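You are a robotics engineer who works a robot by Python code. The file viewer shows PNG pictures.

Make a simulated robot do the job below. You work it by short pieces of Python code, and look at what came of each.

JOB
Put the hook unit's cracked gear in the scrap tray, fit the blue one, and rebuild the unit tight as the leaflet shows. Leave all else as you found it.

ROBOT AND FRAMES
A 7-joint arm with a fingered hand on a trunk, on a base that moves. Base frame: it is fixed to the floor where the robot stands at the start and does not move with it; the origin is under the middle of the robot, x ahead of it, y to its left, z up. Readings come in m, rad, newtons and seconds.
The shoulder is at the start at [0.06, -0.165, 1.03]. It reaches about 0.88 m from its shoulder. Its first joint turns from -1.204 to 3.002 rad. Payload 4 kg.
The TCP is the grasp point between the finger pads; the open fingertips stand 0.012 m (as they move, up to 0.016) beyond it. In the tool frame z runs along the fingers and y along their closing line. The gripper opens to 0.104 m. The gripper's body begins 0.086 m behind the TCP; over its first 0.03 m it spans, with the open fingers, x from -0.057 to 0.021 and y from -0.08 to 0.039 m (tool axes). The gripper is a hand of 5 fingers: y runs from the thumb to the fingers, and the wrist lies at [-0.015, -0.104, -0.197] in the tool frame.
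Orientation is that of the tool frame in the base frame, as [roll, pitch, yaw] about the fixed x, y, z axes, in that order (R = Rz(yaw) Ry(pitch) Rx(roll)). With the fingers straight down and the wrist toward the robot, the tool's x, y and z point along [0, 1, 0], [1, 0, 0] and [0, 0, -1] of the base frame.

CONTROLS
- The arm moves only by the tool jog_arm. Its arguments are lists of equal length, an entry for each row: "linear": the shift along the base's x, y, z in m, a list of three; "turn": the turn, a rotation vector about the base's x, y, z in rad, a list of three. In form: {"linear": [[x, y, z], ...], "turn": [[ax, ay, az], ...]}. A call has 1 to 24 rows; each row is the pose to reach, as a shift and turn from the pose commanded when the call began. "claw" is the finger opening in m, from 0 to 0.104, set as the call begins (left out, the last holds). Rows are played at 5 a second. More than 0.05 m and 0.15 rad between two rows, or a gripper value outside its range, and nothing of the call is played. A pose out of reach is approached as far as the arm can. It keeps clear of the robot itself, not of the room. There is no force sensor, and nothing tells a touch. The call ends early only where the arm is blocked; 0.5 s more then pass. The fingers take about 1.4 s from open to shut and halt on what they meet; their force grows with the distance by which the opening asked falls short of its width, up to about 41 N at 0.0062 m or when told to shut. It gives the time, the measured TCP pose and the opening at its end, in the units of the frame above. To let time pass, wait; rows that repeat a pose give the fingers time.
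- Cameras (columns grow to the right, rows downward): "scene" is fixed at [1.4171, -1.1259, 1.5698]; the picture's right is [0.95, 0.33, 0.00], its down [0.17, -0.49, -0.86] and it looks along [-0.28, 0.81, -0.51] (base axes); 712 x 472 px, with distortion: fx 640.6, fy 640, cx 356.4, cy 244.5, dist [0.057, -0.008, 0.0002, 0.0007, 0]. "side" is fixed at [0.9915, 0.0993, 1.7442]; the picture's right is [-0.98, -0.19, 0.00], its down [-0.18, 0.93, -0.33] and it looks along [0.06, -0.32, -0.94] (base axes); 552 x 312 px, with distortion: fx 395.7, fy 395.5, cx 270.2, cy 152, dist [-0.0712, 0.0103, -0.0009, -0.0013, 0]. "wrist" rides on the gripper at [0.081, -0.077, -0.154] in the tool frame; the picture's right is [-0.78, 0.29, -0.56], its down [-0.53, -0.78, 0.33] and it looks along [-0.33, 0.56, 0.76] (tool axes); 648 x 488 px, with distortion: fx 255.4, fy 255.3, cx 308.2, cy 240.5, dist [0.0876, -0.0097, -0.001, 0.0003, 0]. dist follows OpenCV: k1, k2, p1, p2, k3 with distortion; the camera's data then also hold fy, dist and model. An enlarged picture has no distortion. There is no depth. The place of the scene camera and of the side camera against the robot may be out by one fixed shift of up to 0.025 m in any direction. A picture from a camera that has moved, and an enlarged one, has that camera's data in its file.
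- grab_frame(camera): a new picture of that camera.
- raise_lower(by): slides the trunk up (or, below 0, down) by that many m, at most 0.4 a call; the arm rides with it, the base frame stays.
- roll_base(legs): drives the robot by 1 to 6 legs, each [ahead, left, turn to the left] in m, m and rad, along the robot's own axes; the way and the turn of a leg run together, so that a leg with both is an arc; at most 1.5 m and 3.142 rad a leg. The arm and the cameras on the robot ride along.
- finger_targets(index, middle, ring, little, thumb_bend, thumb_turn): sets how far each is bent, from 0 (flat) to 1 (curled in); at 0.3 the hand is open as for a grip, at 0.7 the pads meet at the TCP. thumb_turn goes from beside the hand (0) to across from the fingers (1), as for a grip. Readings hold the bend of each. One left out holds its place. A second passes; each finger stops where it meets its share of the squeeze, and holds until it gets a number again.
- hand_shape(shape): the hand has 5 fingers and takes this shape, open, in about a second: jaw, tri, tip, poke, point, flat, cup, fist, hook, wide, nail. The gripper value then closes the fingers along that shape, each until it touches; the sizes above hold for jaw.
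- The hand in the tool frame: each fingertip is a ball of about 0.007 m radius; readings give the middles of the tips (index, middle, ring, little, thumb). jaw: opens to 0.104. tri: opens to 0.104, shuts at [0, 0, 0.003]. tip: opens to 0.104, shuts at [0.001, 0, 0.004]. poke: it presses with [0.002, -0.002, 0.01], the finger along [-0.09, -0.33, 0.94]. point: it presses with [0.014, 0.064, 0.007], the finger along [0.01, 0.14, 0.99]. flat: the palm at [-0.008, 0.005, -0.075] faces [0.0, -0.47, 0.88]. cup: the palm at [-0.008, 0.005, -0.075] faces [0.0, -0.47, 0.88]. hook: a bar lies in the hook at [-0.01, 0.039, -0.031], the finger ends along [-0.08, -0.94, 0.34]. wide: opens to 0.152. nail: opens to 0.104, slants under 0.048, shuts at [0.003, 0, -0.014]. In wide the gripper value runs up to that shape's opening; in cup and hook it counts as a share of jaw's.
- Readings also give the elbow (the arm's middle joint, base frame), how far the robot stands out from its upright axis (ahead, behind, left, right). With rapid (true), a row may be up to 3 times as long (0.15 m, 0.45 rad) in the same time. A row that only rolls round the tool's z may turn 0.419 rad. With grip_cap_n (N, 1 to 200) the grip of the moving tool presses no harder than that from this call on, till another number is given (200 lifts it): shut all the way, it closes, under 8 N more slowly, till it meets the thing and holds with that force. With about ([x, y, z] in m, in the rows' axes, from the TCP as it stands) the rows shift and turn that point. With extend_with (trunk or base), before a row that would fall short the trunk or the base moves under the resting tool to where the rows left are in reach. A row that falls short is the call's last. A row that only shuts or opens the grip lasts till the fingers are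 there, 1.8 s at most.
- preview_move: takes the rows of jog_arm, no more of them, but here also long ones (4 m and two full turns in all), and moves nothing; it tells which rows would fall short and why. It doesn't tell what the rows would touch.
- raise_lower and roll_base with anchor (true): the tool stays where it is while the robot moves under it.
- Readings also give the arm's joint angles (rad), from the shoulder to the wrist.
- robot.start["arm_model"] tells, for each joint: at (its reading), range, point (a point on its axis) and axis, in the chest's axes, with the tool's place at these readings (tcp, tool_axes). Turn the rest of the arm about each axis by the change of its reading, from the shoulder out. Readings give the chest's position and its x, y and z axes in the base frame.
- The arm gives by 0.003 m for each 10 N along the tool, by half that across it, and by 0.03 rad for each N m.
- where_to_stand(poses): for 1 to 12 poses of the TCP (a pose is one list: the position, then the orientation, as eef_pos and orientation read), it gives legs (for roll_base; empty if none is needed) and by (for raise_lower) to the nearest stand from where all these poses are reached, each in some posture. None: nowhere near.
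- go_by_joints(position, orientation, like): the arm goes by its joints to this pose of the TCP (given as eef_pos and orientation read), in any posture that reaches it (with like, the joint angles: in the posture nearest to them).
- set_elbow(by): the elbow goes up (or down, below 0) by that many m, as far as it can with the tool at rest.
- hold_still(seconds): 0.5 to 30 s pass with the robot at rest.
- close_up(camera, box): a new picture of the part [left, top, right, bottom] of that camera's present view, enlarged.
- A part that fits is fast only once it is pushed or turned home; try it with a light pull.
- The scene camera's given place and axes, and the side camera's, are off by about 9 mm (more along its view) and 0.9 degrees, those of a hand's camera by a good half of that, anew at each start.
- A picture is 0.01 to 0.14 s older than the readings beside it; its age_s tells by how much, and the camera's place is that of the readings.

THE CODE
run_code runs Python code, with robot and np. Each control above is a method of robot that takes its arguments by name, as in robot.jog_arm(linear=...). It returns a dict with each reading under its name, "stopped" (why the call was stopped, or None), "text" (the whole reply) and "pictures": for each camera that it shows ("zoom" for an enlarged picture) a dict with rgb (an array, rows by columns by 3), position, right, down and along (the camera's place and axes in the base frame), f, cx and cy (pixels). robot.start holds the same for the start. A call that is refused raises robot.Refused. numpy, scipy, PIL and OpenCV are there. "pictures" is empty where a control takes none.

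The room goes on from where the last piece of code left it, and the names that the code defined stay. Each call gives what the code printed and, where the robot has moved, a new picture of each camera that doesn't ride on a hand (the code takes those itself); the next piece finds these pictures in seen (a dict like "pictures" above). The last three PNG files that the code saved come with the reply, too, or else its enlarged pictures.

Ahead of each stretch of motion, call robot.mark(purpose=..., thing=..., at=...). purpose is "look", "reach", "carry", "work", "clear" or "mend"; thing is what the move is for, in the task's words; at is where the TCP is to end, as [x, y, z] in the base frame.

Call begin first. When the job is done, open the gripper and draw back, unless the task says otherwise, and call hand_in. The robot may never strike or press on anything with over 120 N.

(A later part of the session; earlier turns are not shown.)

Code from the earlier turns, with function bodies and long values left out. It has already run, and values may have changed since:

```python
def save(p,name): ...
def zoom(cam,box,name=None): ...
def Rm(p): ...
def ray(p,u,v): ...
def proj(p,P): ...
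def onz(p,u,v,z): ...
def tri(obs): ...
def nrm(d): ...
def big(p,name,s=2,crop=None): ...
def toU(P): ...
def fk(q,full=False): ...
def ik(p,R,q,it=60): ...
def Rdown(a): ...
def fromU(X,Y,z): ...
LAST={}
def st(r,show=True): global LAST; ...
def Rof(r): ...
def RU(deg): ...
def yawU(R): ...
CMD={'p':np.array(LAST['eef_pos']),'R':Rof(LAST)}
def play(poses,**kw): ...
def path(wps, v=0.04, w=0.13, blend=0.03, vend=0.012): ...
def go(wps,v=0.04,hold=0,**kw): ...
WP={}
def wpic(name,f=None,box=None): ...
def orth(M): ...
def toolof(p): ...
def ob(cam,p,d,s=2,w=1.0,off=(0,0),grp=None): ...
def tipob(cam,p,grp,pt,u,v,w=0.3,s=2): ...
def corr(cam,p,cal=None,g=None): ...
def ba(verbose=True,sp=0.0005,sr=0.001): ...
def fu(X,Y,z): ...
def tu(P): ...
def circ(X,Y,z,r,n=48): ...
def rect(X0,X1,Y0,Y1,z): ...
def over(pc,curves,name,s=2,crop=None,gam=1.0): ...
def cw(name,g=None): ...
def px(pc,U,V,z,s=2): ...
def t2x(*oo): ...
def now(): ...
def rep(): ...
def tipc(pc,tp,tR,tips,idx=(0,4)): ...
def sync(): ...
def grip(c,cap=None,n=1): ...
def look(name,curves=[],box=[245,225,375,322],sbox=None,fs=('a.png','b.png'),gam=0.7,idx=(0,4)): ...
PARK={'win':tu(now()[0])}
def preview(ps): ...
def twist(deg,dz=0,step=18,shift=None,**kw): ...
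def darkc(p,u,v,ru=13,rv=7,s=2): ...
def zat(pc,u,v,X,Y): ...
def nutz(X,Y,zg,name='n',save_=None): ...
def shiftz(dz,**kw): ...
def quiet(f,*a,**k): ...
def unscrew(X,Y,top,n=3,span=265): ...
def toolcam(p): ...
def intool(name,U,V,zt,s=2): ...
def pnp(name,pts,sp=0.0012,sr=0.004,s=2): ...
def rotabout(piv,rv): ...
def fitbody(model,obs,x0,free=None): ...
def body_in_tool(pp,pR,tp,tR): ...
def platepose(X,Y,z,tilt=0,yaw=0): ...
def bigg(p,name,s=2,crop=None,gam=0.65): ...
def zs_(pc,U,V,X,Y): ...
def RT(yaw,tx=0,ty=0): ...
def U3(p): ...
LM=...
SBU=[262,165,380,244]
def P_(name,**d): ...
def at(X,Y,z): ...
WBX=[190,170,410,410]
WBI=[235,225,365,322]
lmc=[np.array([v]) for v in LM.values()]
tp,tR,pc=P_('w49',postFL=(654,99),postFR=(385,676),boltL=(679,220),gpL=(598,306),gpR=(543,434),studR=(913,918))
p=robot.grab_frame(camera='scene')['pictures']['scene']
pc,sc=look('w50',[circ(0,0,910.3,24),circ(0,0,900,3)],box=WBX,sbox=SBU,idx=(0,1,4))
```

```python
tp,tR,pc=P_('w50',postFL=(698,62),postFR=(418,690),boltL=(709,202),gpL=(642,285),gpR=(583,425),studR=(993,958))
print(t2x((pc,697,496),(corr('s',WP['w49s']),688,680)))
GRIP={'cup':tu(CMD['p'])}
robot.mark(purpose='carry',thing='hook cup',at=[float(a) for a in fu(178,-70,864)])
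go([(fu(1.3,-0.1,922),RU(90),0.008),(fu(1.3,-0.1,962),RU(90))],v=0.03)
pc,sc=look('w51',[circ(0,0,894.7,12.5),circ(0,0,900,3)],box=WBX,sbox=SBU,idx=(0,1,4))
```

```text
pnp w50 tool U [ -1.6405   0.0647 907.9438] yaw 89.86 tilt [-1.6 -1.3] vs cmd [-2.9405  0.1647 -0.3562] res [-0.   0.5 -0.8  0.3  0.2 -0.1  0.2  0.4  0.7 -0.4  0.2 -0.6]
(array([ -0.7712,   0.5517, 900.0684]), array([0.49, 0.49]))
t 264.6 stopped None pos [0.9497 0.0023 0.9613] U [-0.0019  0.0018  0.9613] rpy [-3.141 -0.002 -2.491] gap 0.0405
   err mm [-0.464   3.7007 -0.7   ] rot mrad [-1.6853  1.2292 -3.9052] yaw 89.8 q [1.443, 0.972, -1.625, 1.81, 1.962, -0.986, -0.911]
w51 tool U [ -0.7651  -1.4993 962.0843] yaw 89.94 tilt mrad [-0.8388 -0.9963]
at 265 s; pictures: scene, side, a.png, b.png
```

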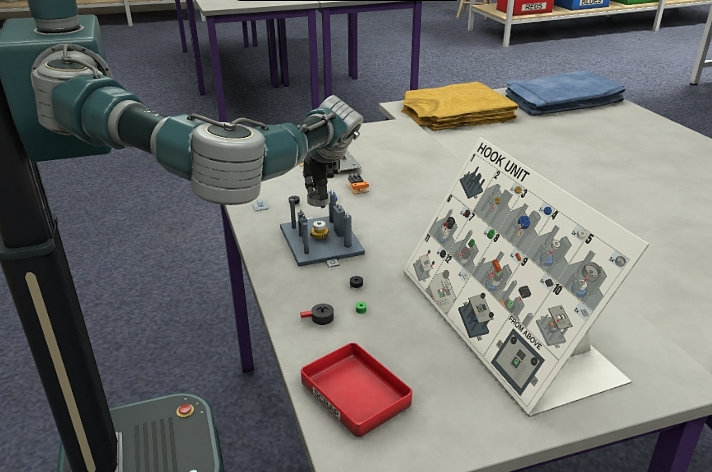

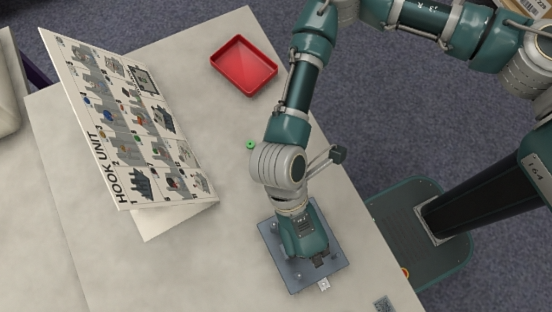

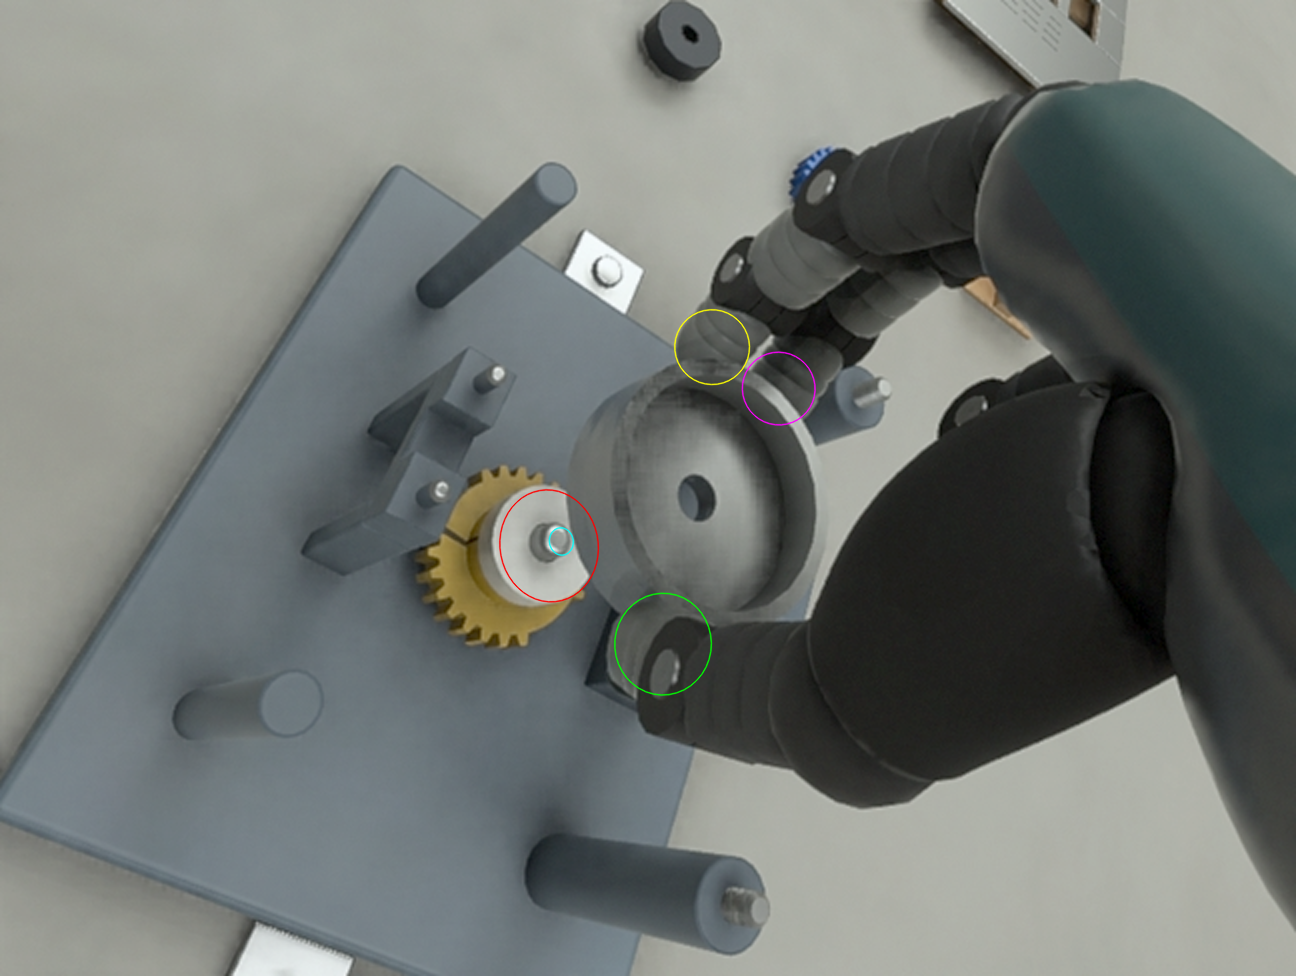

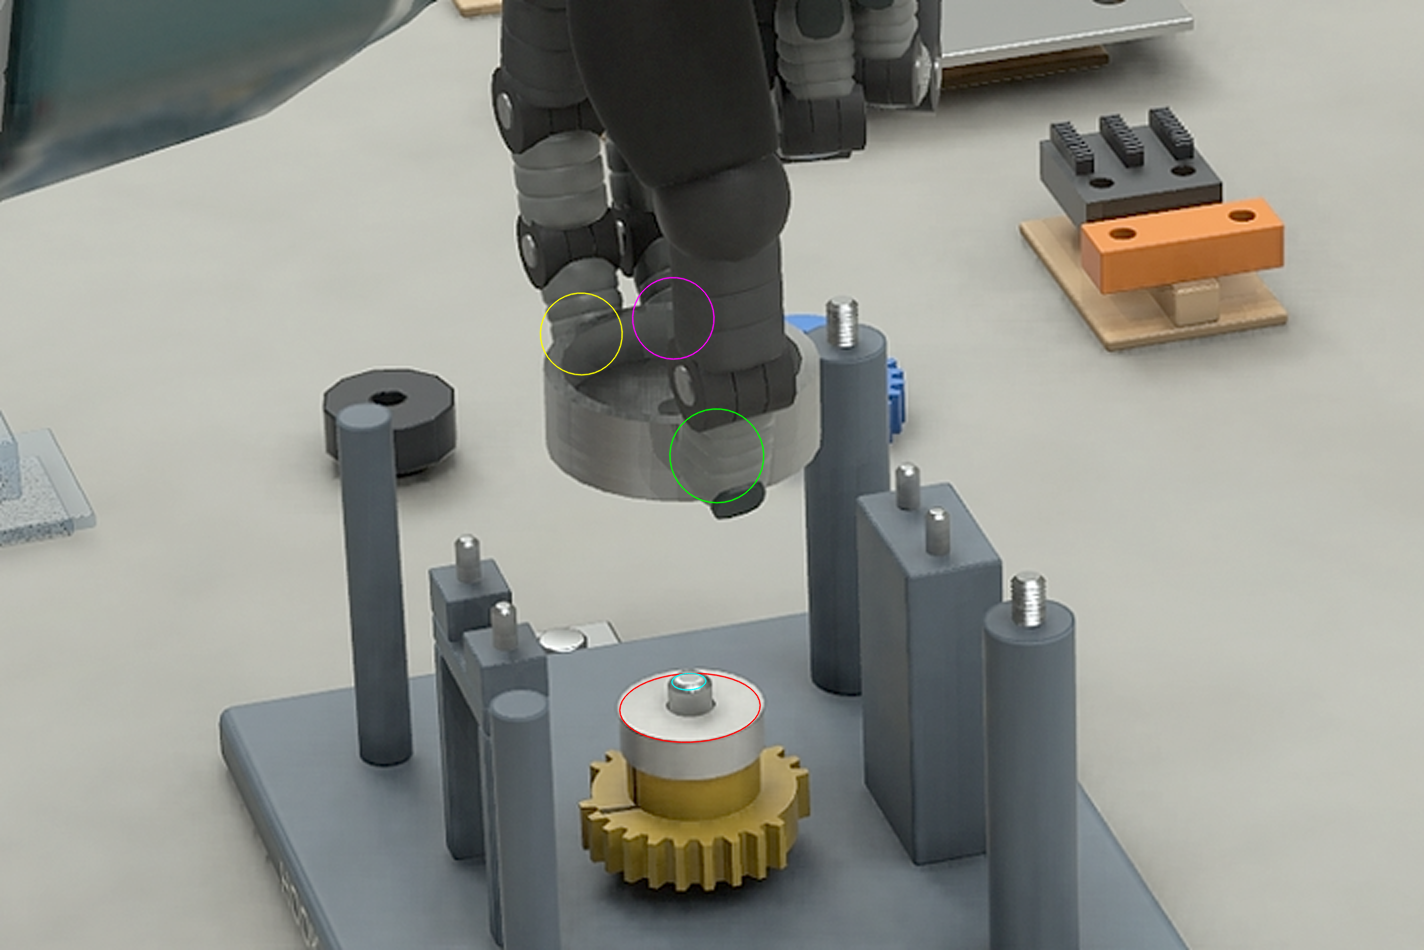

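```python
tp,tR,pc=P_('w51',postFL=(556,186),postFR=(291,703),boltL=(607,270),gpL=(497,375),gpR=(440,490),studR=(755,909),studL=(882,389))
print('shaft',t2x((pc,559,539),(corr('s',WP['w51s']),690,680)))
go([(fu(30,-12,968),RU(90)),(fu(150,-60,962),RU(90)),(fu(178,-70,915),RU(90)),(fu(178,-70,874),RU(90)),(fu(178,-70,864.0),RU(90),0.005)],v=0.04)
PARK['cup']=tu(CMD['p'])
pc,sc=look('w52',[circ(176,-70,850.5,24),circ(176,-70,866.1,24)],box=WBX,idx=(0,1,4))
```

```text
pnp w51 tool U [ -1.3237   0.1537 962.1819] yaw 89.87 tilt [ 0.2 -0.6] vs cmd [-2.6237  0.2537  0.1819] res [-0.6 -0.1 -0.6 -0.4  0.   0.1  0.5 -0.   0.8  0.3  0.3 -0.1 -0.3  0.4]
shaft (array([ -0.699 ,   0.7973, 899.8923]), array([0.33, 0.33]))
t 267.3 stopped None pos [ 1.0027 -0.1821  0.8641] U [ 0.1766 -0.0684  0.8641] rpy [-3.141 -0.002 -2.491] gap 0.0403
   err mm [0.4232 2.0386 0.1   ] rot mrad [-1.6853  1.2292 -3.9052] yaw 89.8 q [1.223, 1.333, -1.684, 1.724, 2.128, -0.977, -1.51]
w52 tool U [176.3796 -71.2164 863.2813] yaw 89.8 tilt mrad [-0.3254 -1.7725]
at 267 s; pictures: scene, side, a.png, b.png
```

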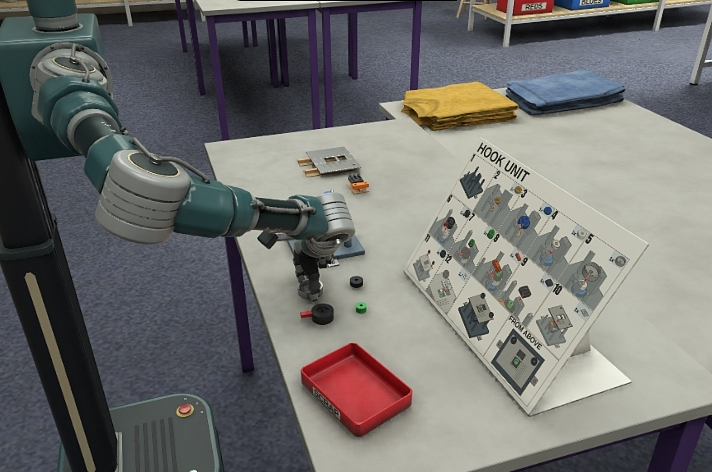

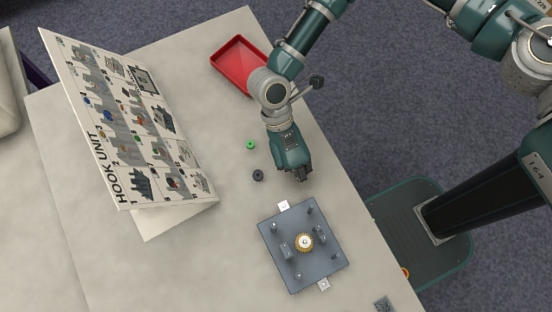

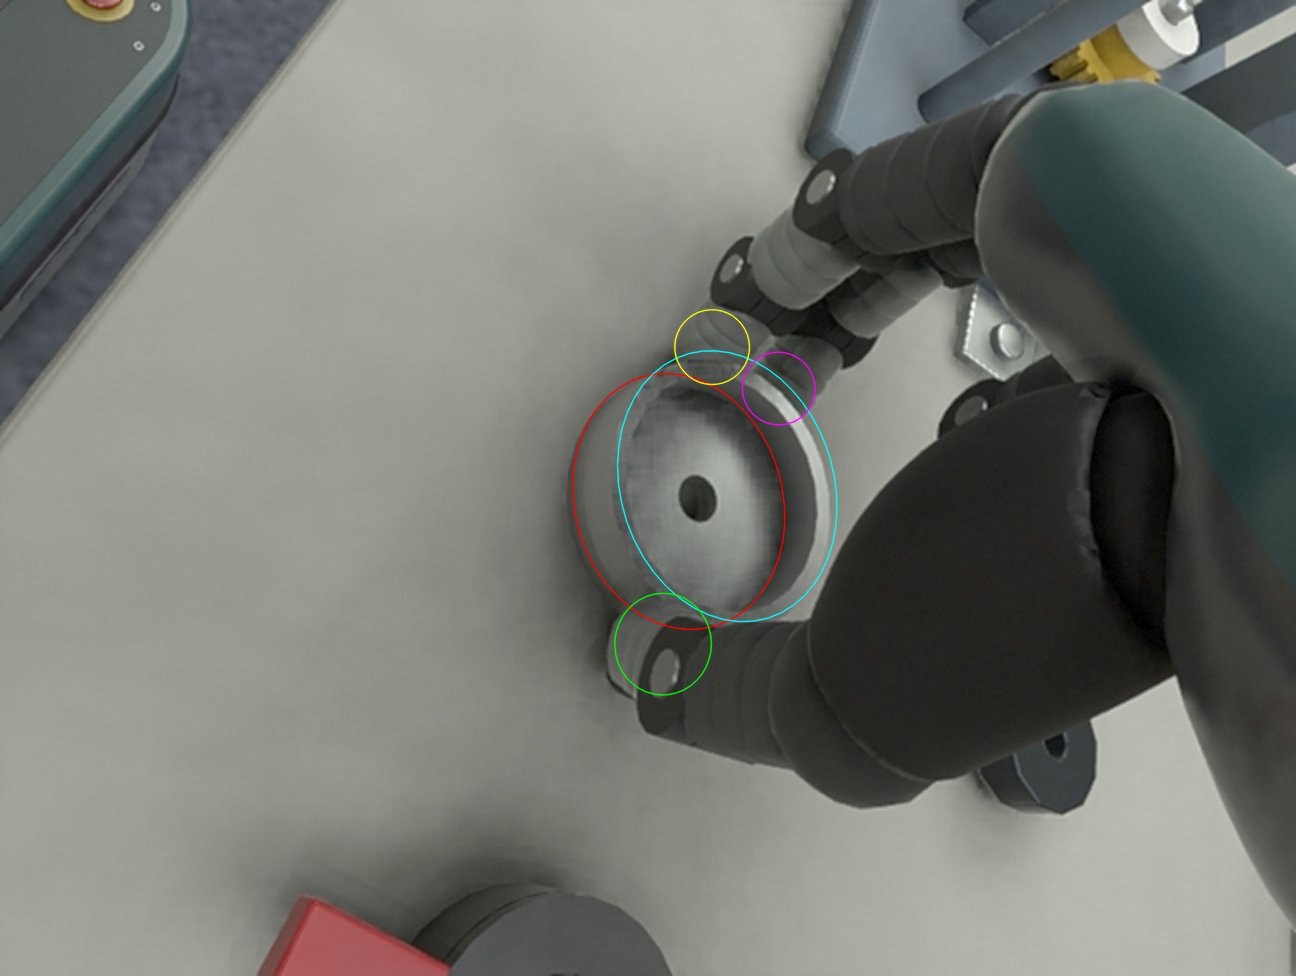

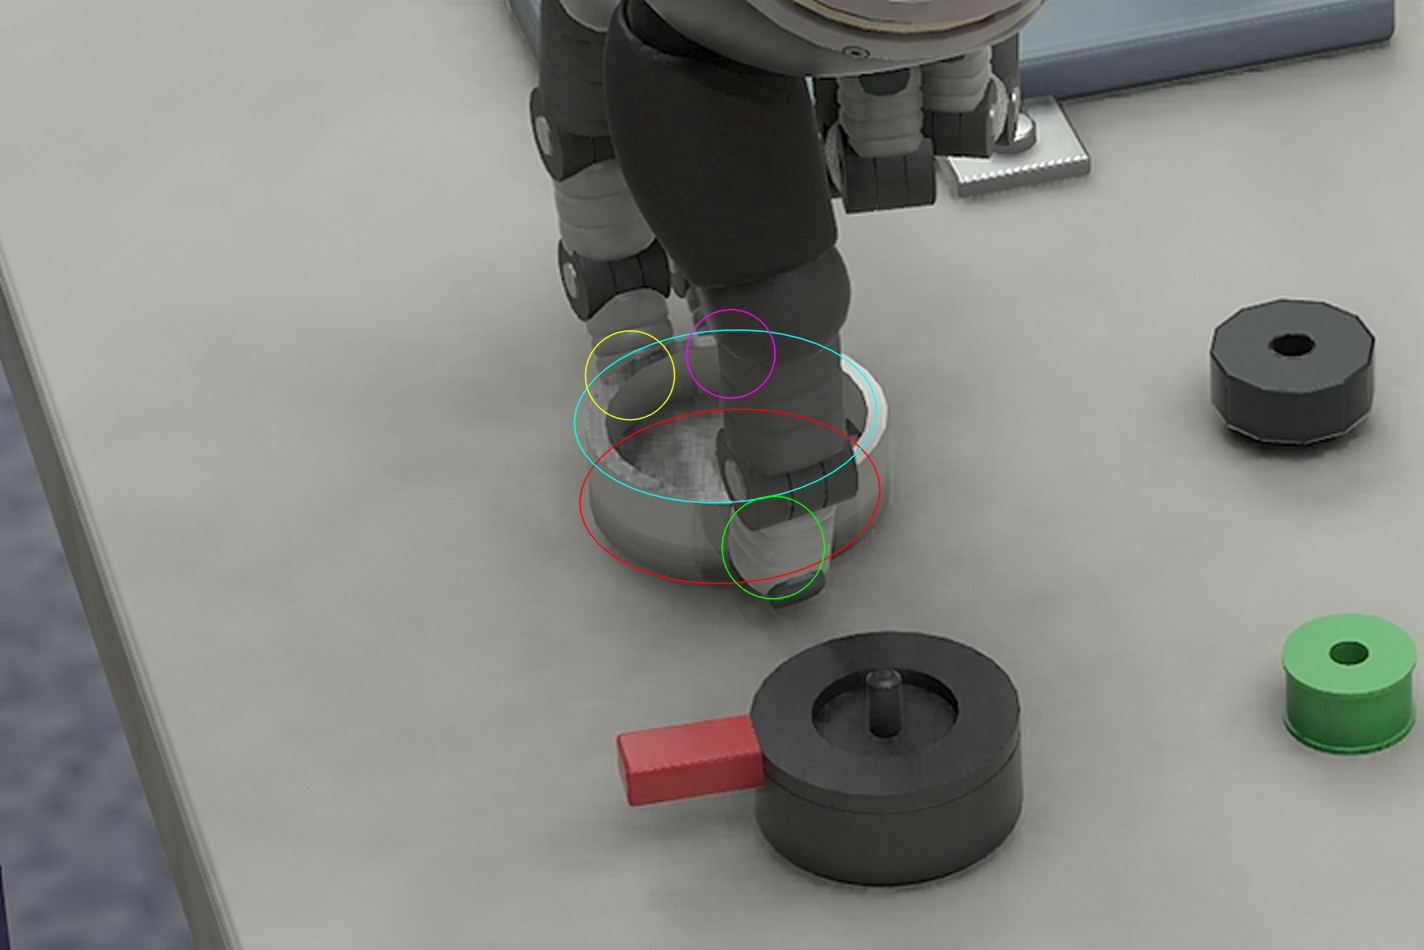

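```python
tp,tR,pc=P_('w51',postFL=(556,186),postFR=(291,703),boltL=(607,270),gpL=(497,375),gpR=(440,490),studR=(755,909),studL=(882,389))
sc=corr('s',WP['w51s'])
def tool_(U): return tR.T@(fu(*U)-tp)*1000
for n,a,b in [('iPIP',(821,186),(505,103)),('iDIP',(732,266),(527,243)),('thumbIP',(664,672),(683,383))]:
    U,e=t2x((pc,*a),(sc,*b));print(n,U,e,tool_(U))
tp,tR,pc=P_('w49',postFL=(654,99),postFR=(385,676),boltL=(679,220),gpL=(598,306),gpR=(543,434),studR=(913,918))
sc=corr('s',WP['w49s'])
for n,a,b in [('iPIP',(836,158),(508,283)),('iDIP',(750,225),(523,412)),('thumbIP',(652,718),(701,598))]:
    U,e=t2x((pc,*a),(sc,*b));print(n,U,e,tool_(U))
s=zoom('scene',[262,125,380,204]);bigg(s,'a.png')
s=zoom('side',[260,214,352,266]);bigg(s,'b.png');Dsp=s
print(robot.start.keys())
```

```text
pnp w51 tool U [ -1.3237   0.1537 962.1819] yaw 89.87 tilt [ 0.2 -0.6] vs cmd [-179.3237   70.1537   98.1819] res [-0.6 -0.1 -0.6 -0.4  0.   0.1  0.5 -0.   0.8  0.3  0.3 -0.1 -0.3  0.4]
iPIP [-39.7013 -18.5851 997.9601] [0.41 0.41] [ 18.8454  38.3287 -35.7746]
iDIP [-34.4049 -17.1464 973.1894] [0.23 0.23] [ 17.3796  33.0408 -11.0036]
thumbIP [ 38.2262  -8.3552 979.1738] [0.01 0.01] [  8.4326 -39.5721 -16.9781]
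pnp w49 tool U [  1.5668  -0.6922 925.1224] yaw 89.8 tilt [-2.5 -2.6] vs cmd [-176.4332   69.3078   61.1224] res [-0.   0.  -0.2 -0.6  0.1 -0.3  0.5  0.5 -0.1  0.5  0.1  0. ]
iPIP [-43.8499 -18.6644 961.286 ] [0.1 0.1] [ 18.2249  45.4442 -36.0022]
iDIP [-41.8322 -17.6493 936.4379] [0. 0.] [ 17.1383  43.3676 -11.162 ]
thumbIP [ 47.8675  -9.3769 943.1152] [0.04 0.04] [  8.5692 -46.2855 -18.0872]
dict_keys(['stopped', 'text', 'time', 'eef_pos', 'orientation', 'finger_gap', 'shape', 'bend', 'fingertips', 'joint angles', 'elbow', 'trunk travel left (down, up)', 'robot x, y, heading', 'stands out', 'chest position', 'chest axes', 'pictures', 'arm_model'])
at 267 s; pictures: a.png, b.png
```

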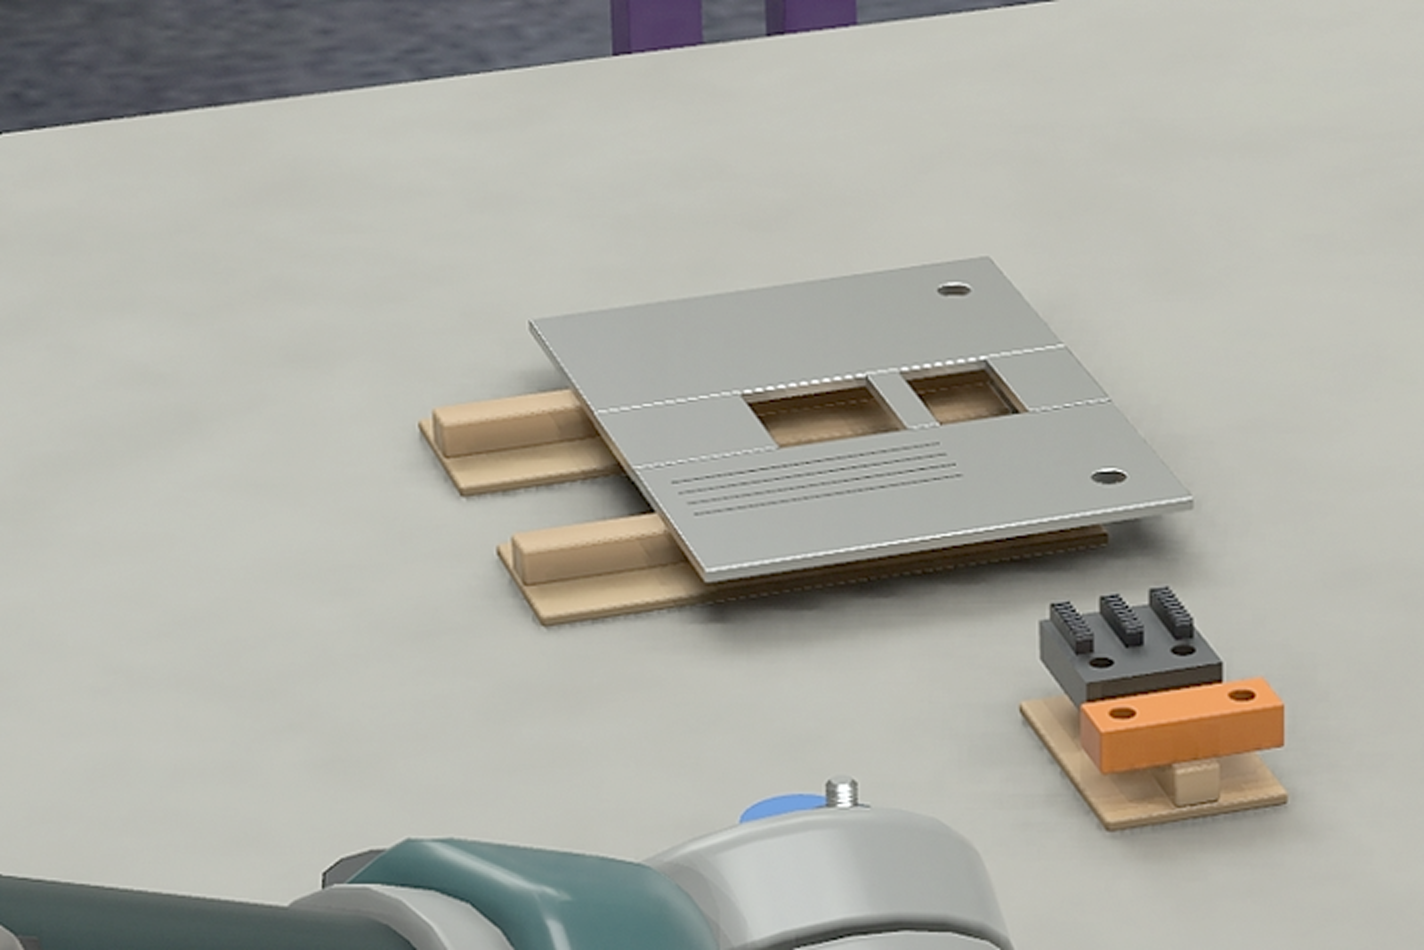

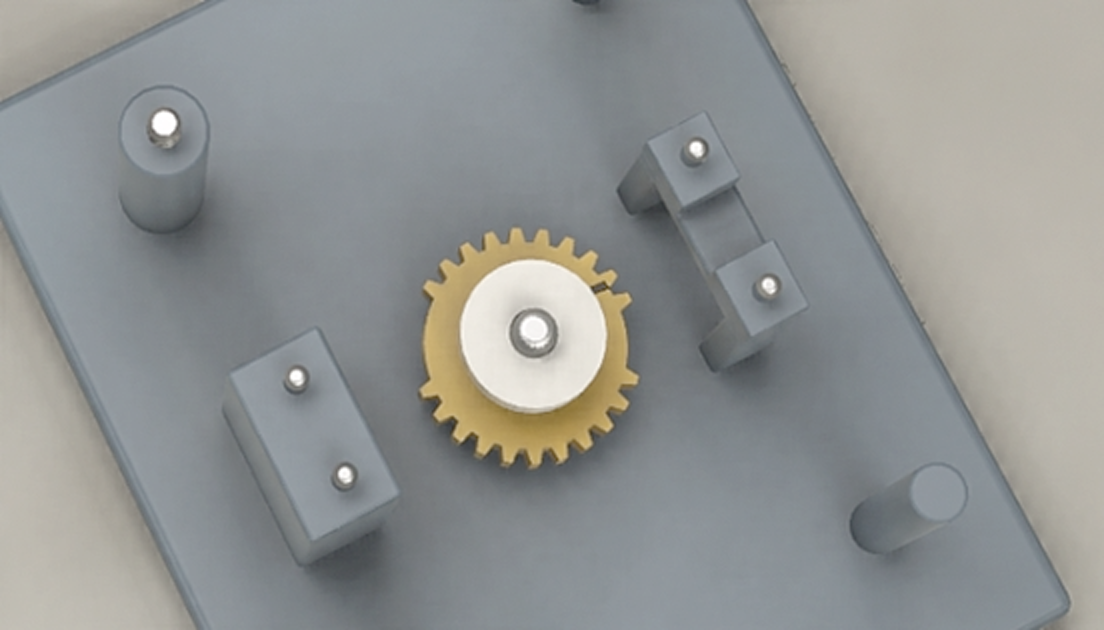

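```python
s=zoom('scene',[262,125,380,204]);sc=corr('s',s)
for a in [(513,534),(523,551),(652,515),(662,532),(433,409),(443,426)]: print(a,px(sc,*a,861.5))
for a in [(706,573),(530,320),(1193,498)]: print('plate',a,px(sc,*a,864.5))
dc=corr('d',Dsp)
print(px(dc,534,329,900),px(dc,534,333,894.7))
print(preview([(fu(3,0,960),RU(100)),(fu(3,0,888),RU(103)),(fu(3,0,960),RU(100)),(fu(-342,62,930),RU(100)),(fu(-342,62,869),RU(90)),(fu(-342,62,869),RU(100))])['text'][:0])
```

```text
(513, 534) [-351.7956   56.3608  861.5   ]
(523, 551) [-342.4523   56.2065  861.5   ]
(652, 515) [-351.2829   87.7755  861.5   ]
(662, 532) [-341.8983   87.4779  861.5   ]
(433, 409) [-423.6823   56.1542  861.5   ]
(443, 426) [-413.6818   55.9955  861.5   ]
plate (706, 573) [-311.8861   89.1987  864.5   ]
plate (530, 320) [-459.0427   88.1554  864.5   ]
plate (1193, 498) [-313.7717  200.8827  864.5   ]
[  0.2792   0.0093 900.    ] [  0.0148  -0.3614 894.7   ]
every row is in reach
fingertips at the last pose, as now bent (base frame): [[0.765, 0.321, 0.864], [0.776, 0.335, 0.864], [0.811, 0.325, 0.934], [0.82, 0.333, 0.939], [0.812, 0.29, 0.865]]
at 267 s; pictures: scene, side, 385_zoom.png
```

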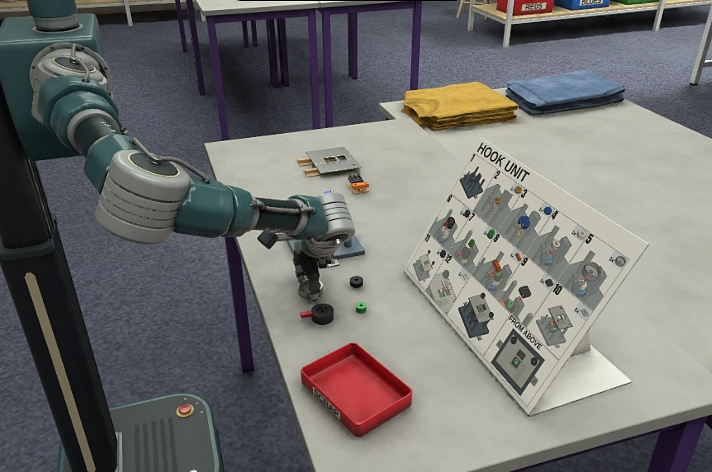

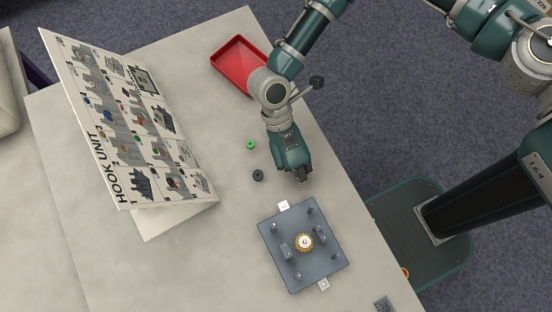

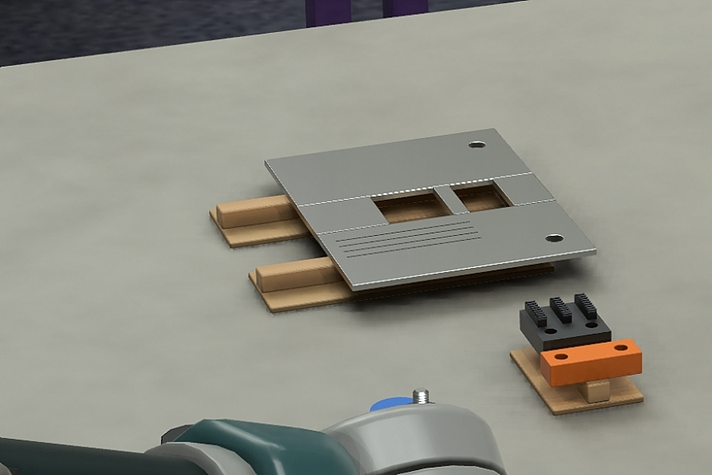

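```python
robot.mark(purpose='clear',thing='hook cup',at=[float(a) for a in fu(178,-70,900)])
grip(0.058)
go([(fu(178,-70,900),RU(90))],v=0.03)
robot.mark(purpose='reach',thing='white spacer',at=[float(a) for a in fu(0,0,895)])
go([(fu(160,-62,955),RU(91)),(fu(30,-10,966),RU(99)),(fu(3.0,0.3,945),RU(100)),(fu(3.0,0.3,913),RU(100),0.02)],v=0.045,claw=0.038)
pc,sc=look('w53',[circ(-0.7,0.6,894.7,13),circ(-0.7,0.6,900,3)],box=WBX,sbox=SBU,idx=(0,1,4))
```

```text
t 268.9 stopped None pos [ 1.0016 -0.1834  0.8639] U [ 0.177  -0.0701  0.8639] rpy [-3.141 -0.002 -2.491] gap 0.0577
   err mm [-0.6768  0.7386 -0.1   ] rot mrad [-1.6853  1.2292 -3.9052] yaw 89.8 q [1.222, 1.335, -1.682, 1.728, 2.126, -0.976, -1.506]
   tips [  9.4  36.1   3.9  -8.9  36.4   4.  -24.6  -7.4 -57.6 -37.6  -7.7 -63.1   0.8 -37.4   3.1]
t 270.0 stopped None pos [ 1.0024 -0.1834  0.8974] U [ 0.1775 -0.0695  0.8974] rpy [-3.141 -0.002 -2.491] gap 0.0578
   err mm [ 0.1232  0.7386 -2.6   ] rot mrad [-1.6853  1.2292 -3.9052] yaw 89.8 q [1.269, 1.374, -1.639, 1.778, 2.114, -1.045, -1.442]
t 272.3 stopped None pos [ 0.9505 -0.0016  0.91  ] U [0.0017 0.     0.91  ] rpy [ 3.137 -0.001 -2.315] gap 0.0379
   err mm [-1.0163  0.9059 -3.    ] rot mrad [ 2.3704  4.0588 -2.441 ] yaw 99.9 q [1.365, 0.909, -1.655, 1.696, 2.018, -1.018, -1.182]
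w53 tool U [  2.3384  -0.9557 913.1019] yaw 99.82 tilt mrad [-3.0191 -1.0683]
at 272 s; pictures: scene, side, a.png, b.png
```

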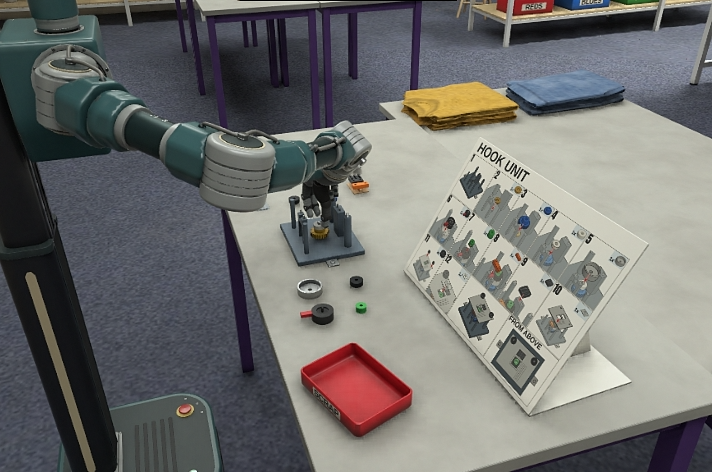

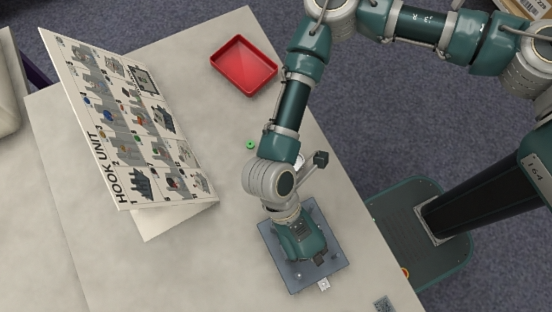

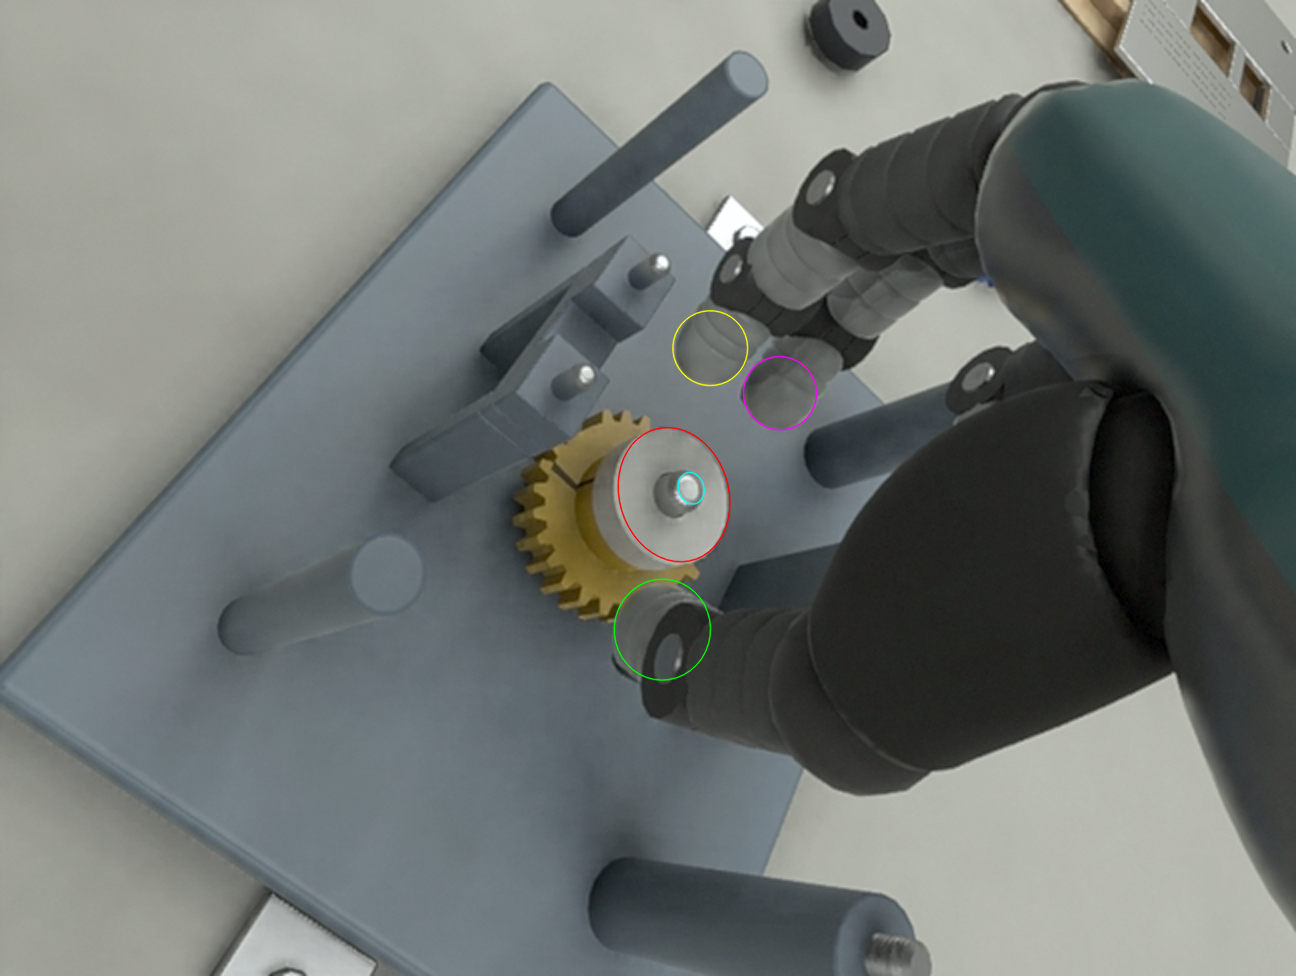

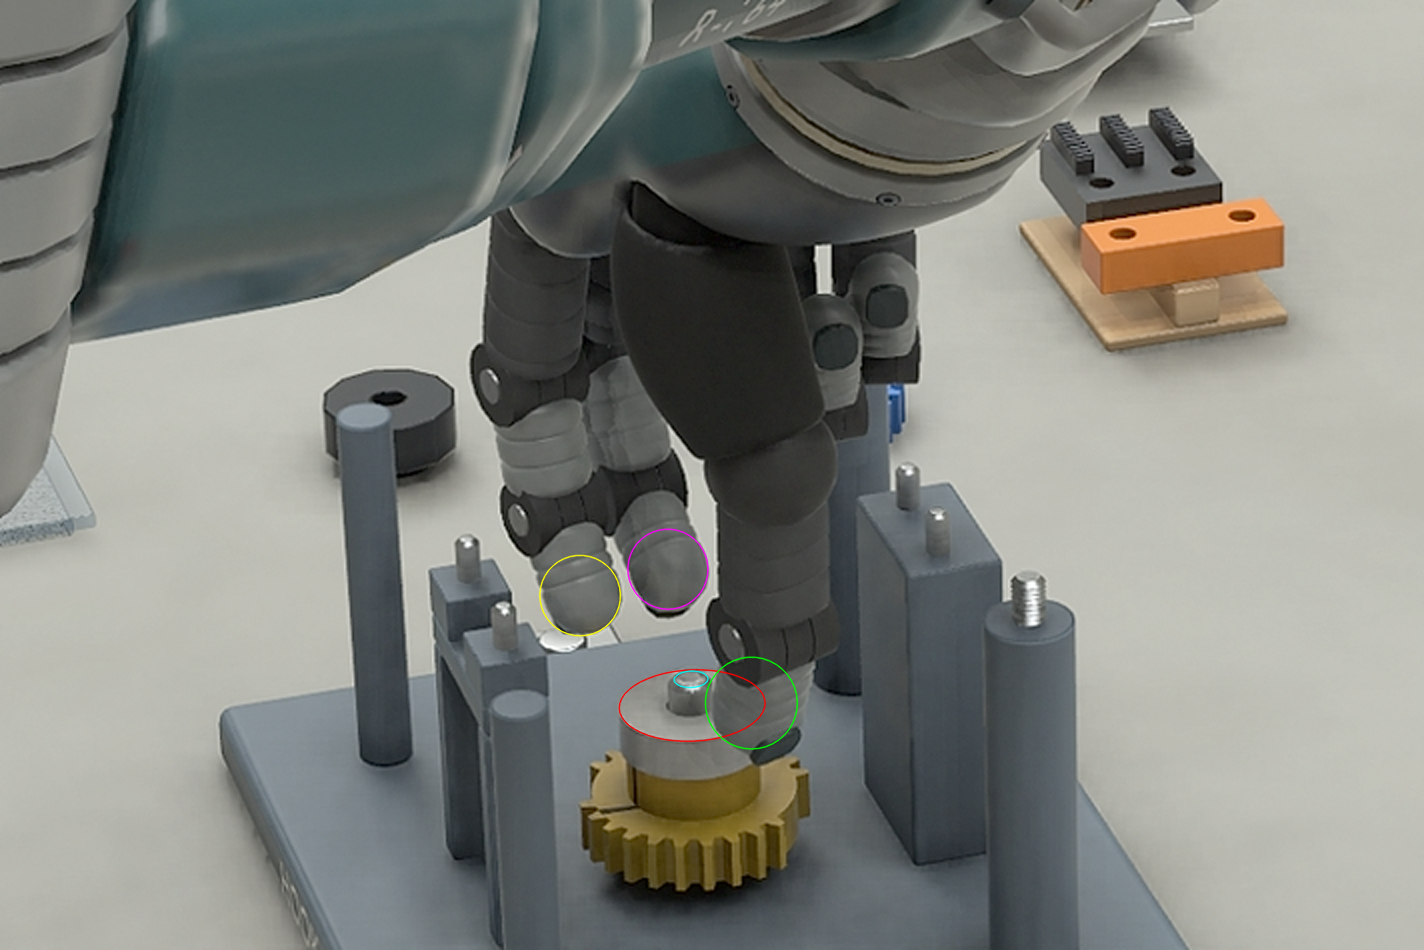

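```python
LM['shaft']=fu(-0.7,0.6,900)
tp,tR,pc=P_('w53',postFL=(745,75),postFR=(386,573),gpL=(660,262),gpR=(586,374),shaft=(689,488))
OFF=tp-CMD['p'];OFF[2]=0
go([(at(0.0,0.7,895.0),RU(100))],v=0.012)
grip(0.0,cap=6)
GRIP['spacer']=tu(CMD['p'])
pc,sc=look('w54',[circ(-0.7,0.6,894.7,13),circ(-0.7,0.6,900,3)],box=WBX,sbox=SBU,idx=(0,1,4))
```

```text
pnp w53 tool U [  1.4395  -0.1067 912.1604] yaw 99.75 tilt [-2.5 -1.4] vs cmd [-1.5605 -0.4067 -0.8396] res [-0.3 -0.1 -0.1 -0.5  0.7  0.5  0.   0.3 -0.3 -0.2]
t 273.1 stopped None pos [0.9505 0.0001 0.8931] U [0.0003 0.0011 0.8931] rpy [ 3.137 -0.001 -2.315] gap 0.0379
   err mm [-0.7799  0.9728 -1.9   ] rot mrad [ 2.3704  4.0588 -2.441 ] yaw 99.9 q [1.332, 0.89, -1.655, 1.669, 2.007, -0.997, -1.203]
t 274.5 stopped None pos [ 0.9504 -0.0001  0.8933] U [0.0004 0.0009 0.8933] rpy [ 3.137 -0.001 -2.315] gap 0.0186
   err mm [-0.8799  0.7728 -1.7   ] rot mrad [ 2.3704  4.0588 -2.441 ] yaw 99.9 q [1.332, 0.892, -1.655, 1.669, 2.007, -0.997, -1.203]
   tips [  9.3  16.7   3.9  -9.   13.6   3.9 -25.   -6.4 -57.7 -36.2  -7.9 -63.7  -0.5 -17.6   3.5]
w54 tool U [ -0.2297  -0.409  895.5859] yaw 99.9 tilt mrad [-3.549  -2.0427]
at 274 s; pictures: scene, side, a.png, b.png
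```

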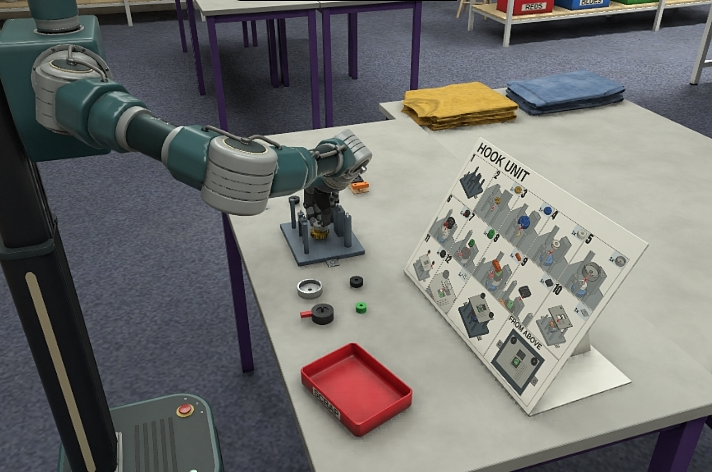

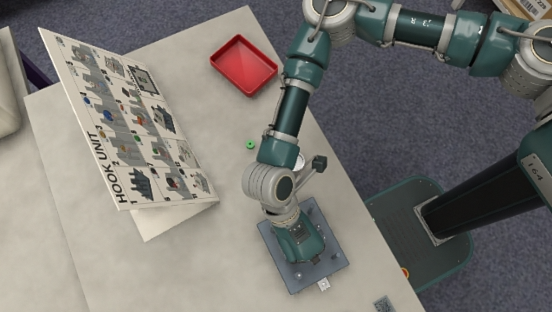

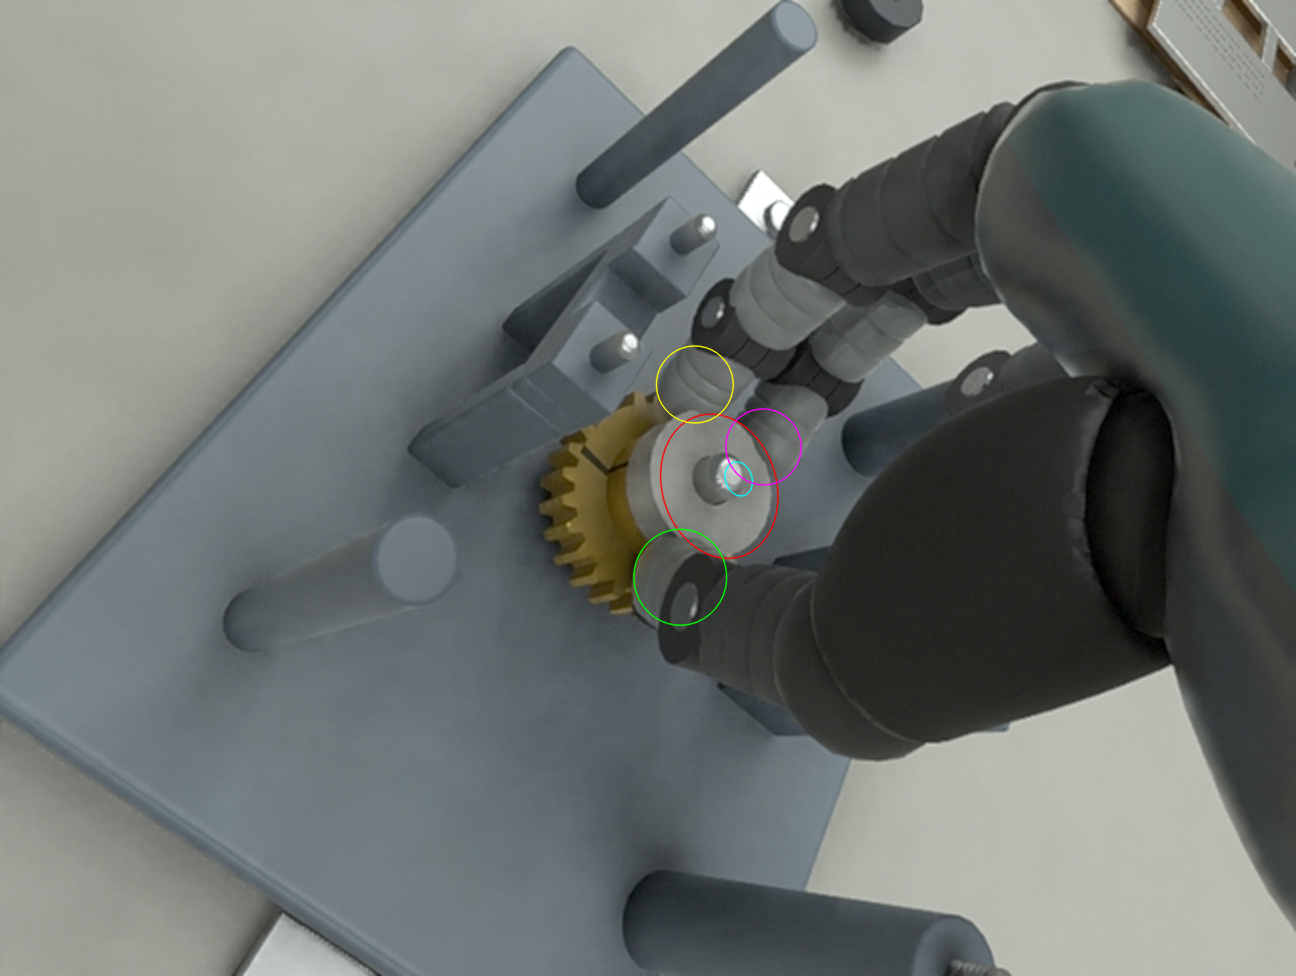

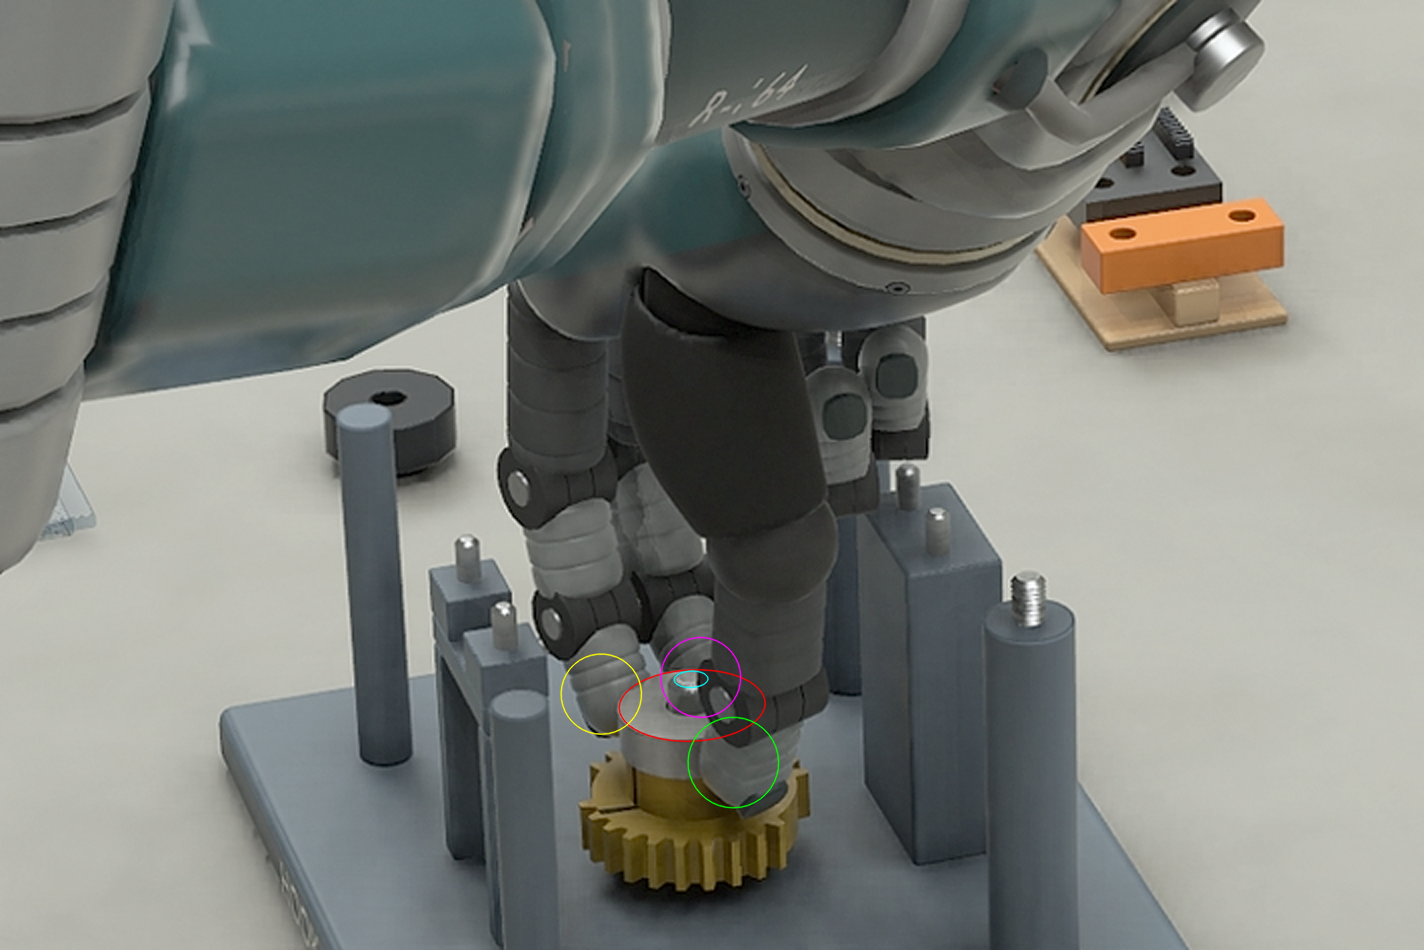

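```python
tp,tR,pc=P_('w54',postFL=(794,26),postFR=(415,559),gpL=(706,225),gpR=(629,343),shaft=(730,473))
robot.mark(purpose='carry',thing='white spacer',at=[float(a) for a in fu(-345,66,870)])
g=GRIP['spacer']
go([(fu(g[0],g[1],911),RU(100),0.008),(fu(g[0],g[1],945),RU(100)),(fu(-25,5,968),RU(100)),(fu(-150,30,966),RU(100)),(fu(-320,62,925),RU(100)),(fu(-343,66,895),RU(100)),(fu(-343,66,878),RU(100),0.012)],v=0.045)
pc,sc=look('w55',[rect(-350.5,-340.5,56,88,861.5)],box=WBX,idx=(0,1,4))
```

```text
pnp w54 tool U [ -0.8665   1.7427 894.8926] yaw 99.85 tilt [-2.6 -1. ] vs cmd [-2.4269  0.636  -0.1074] res [-0.8  0.1 -0.3 -0.5  0.8  0.2  0.1  0.5  0.4 -0.1]
t 278.7 stopped None pos [0.792  0.3131 0.8779] U [-0.3445  0.0659  0.8779] rpy [ 3.137  0.    -2.315] gap 0.0178
   err mm [-1.0081  1.11   -0.1   ] rot mrad [ 3.1069  3.3823 -2.4387] yaw 99.9 q [1.304, -0.082, -1.641, 0.89, 1.925, -0.934, -0.979]
w55 tool U [-344.6983   65.819   878.8716] yaw 99.78 tilt mrad [-4.7953  0.5633]
at 279 s; pictures: scene, side, a.png, b.png
```

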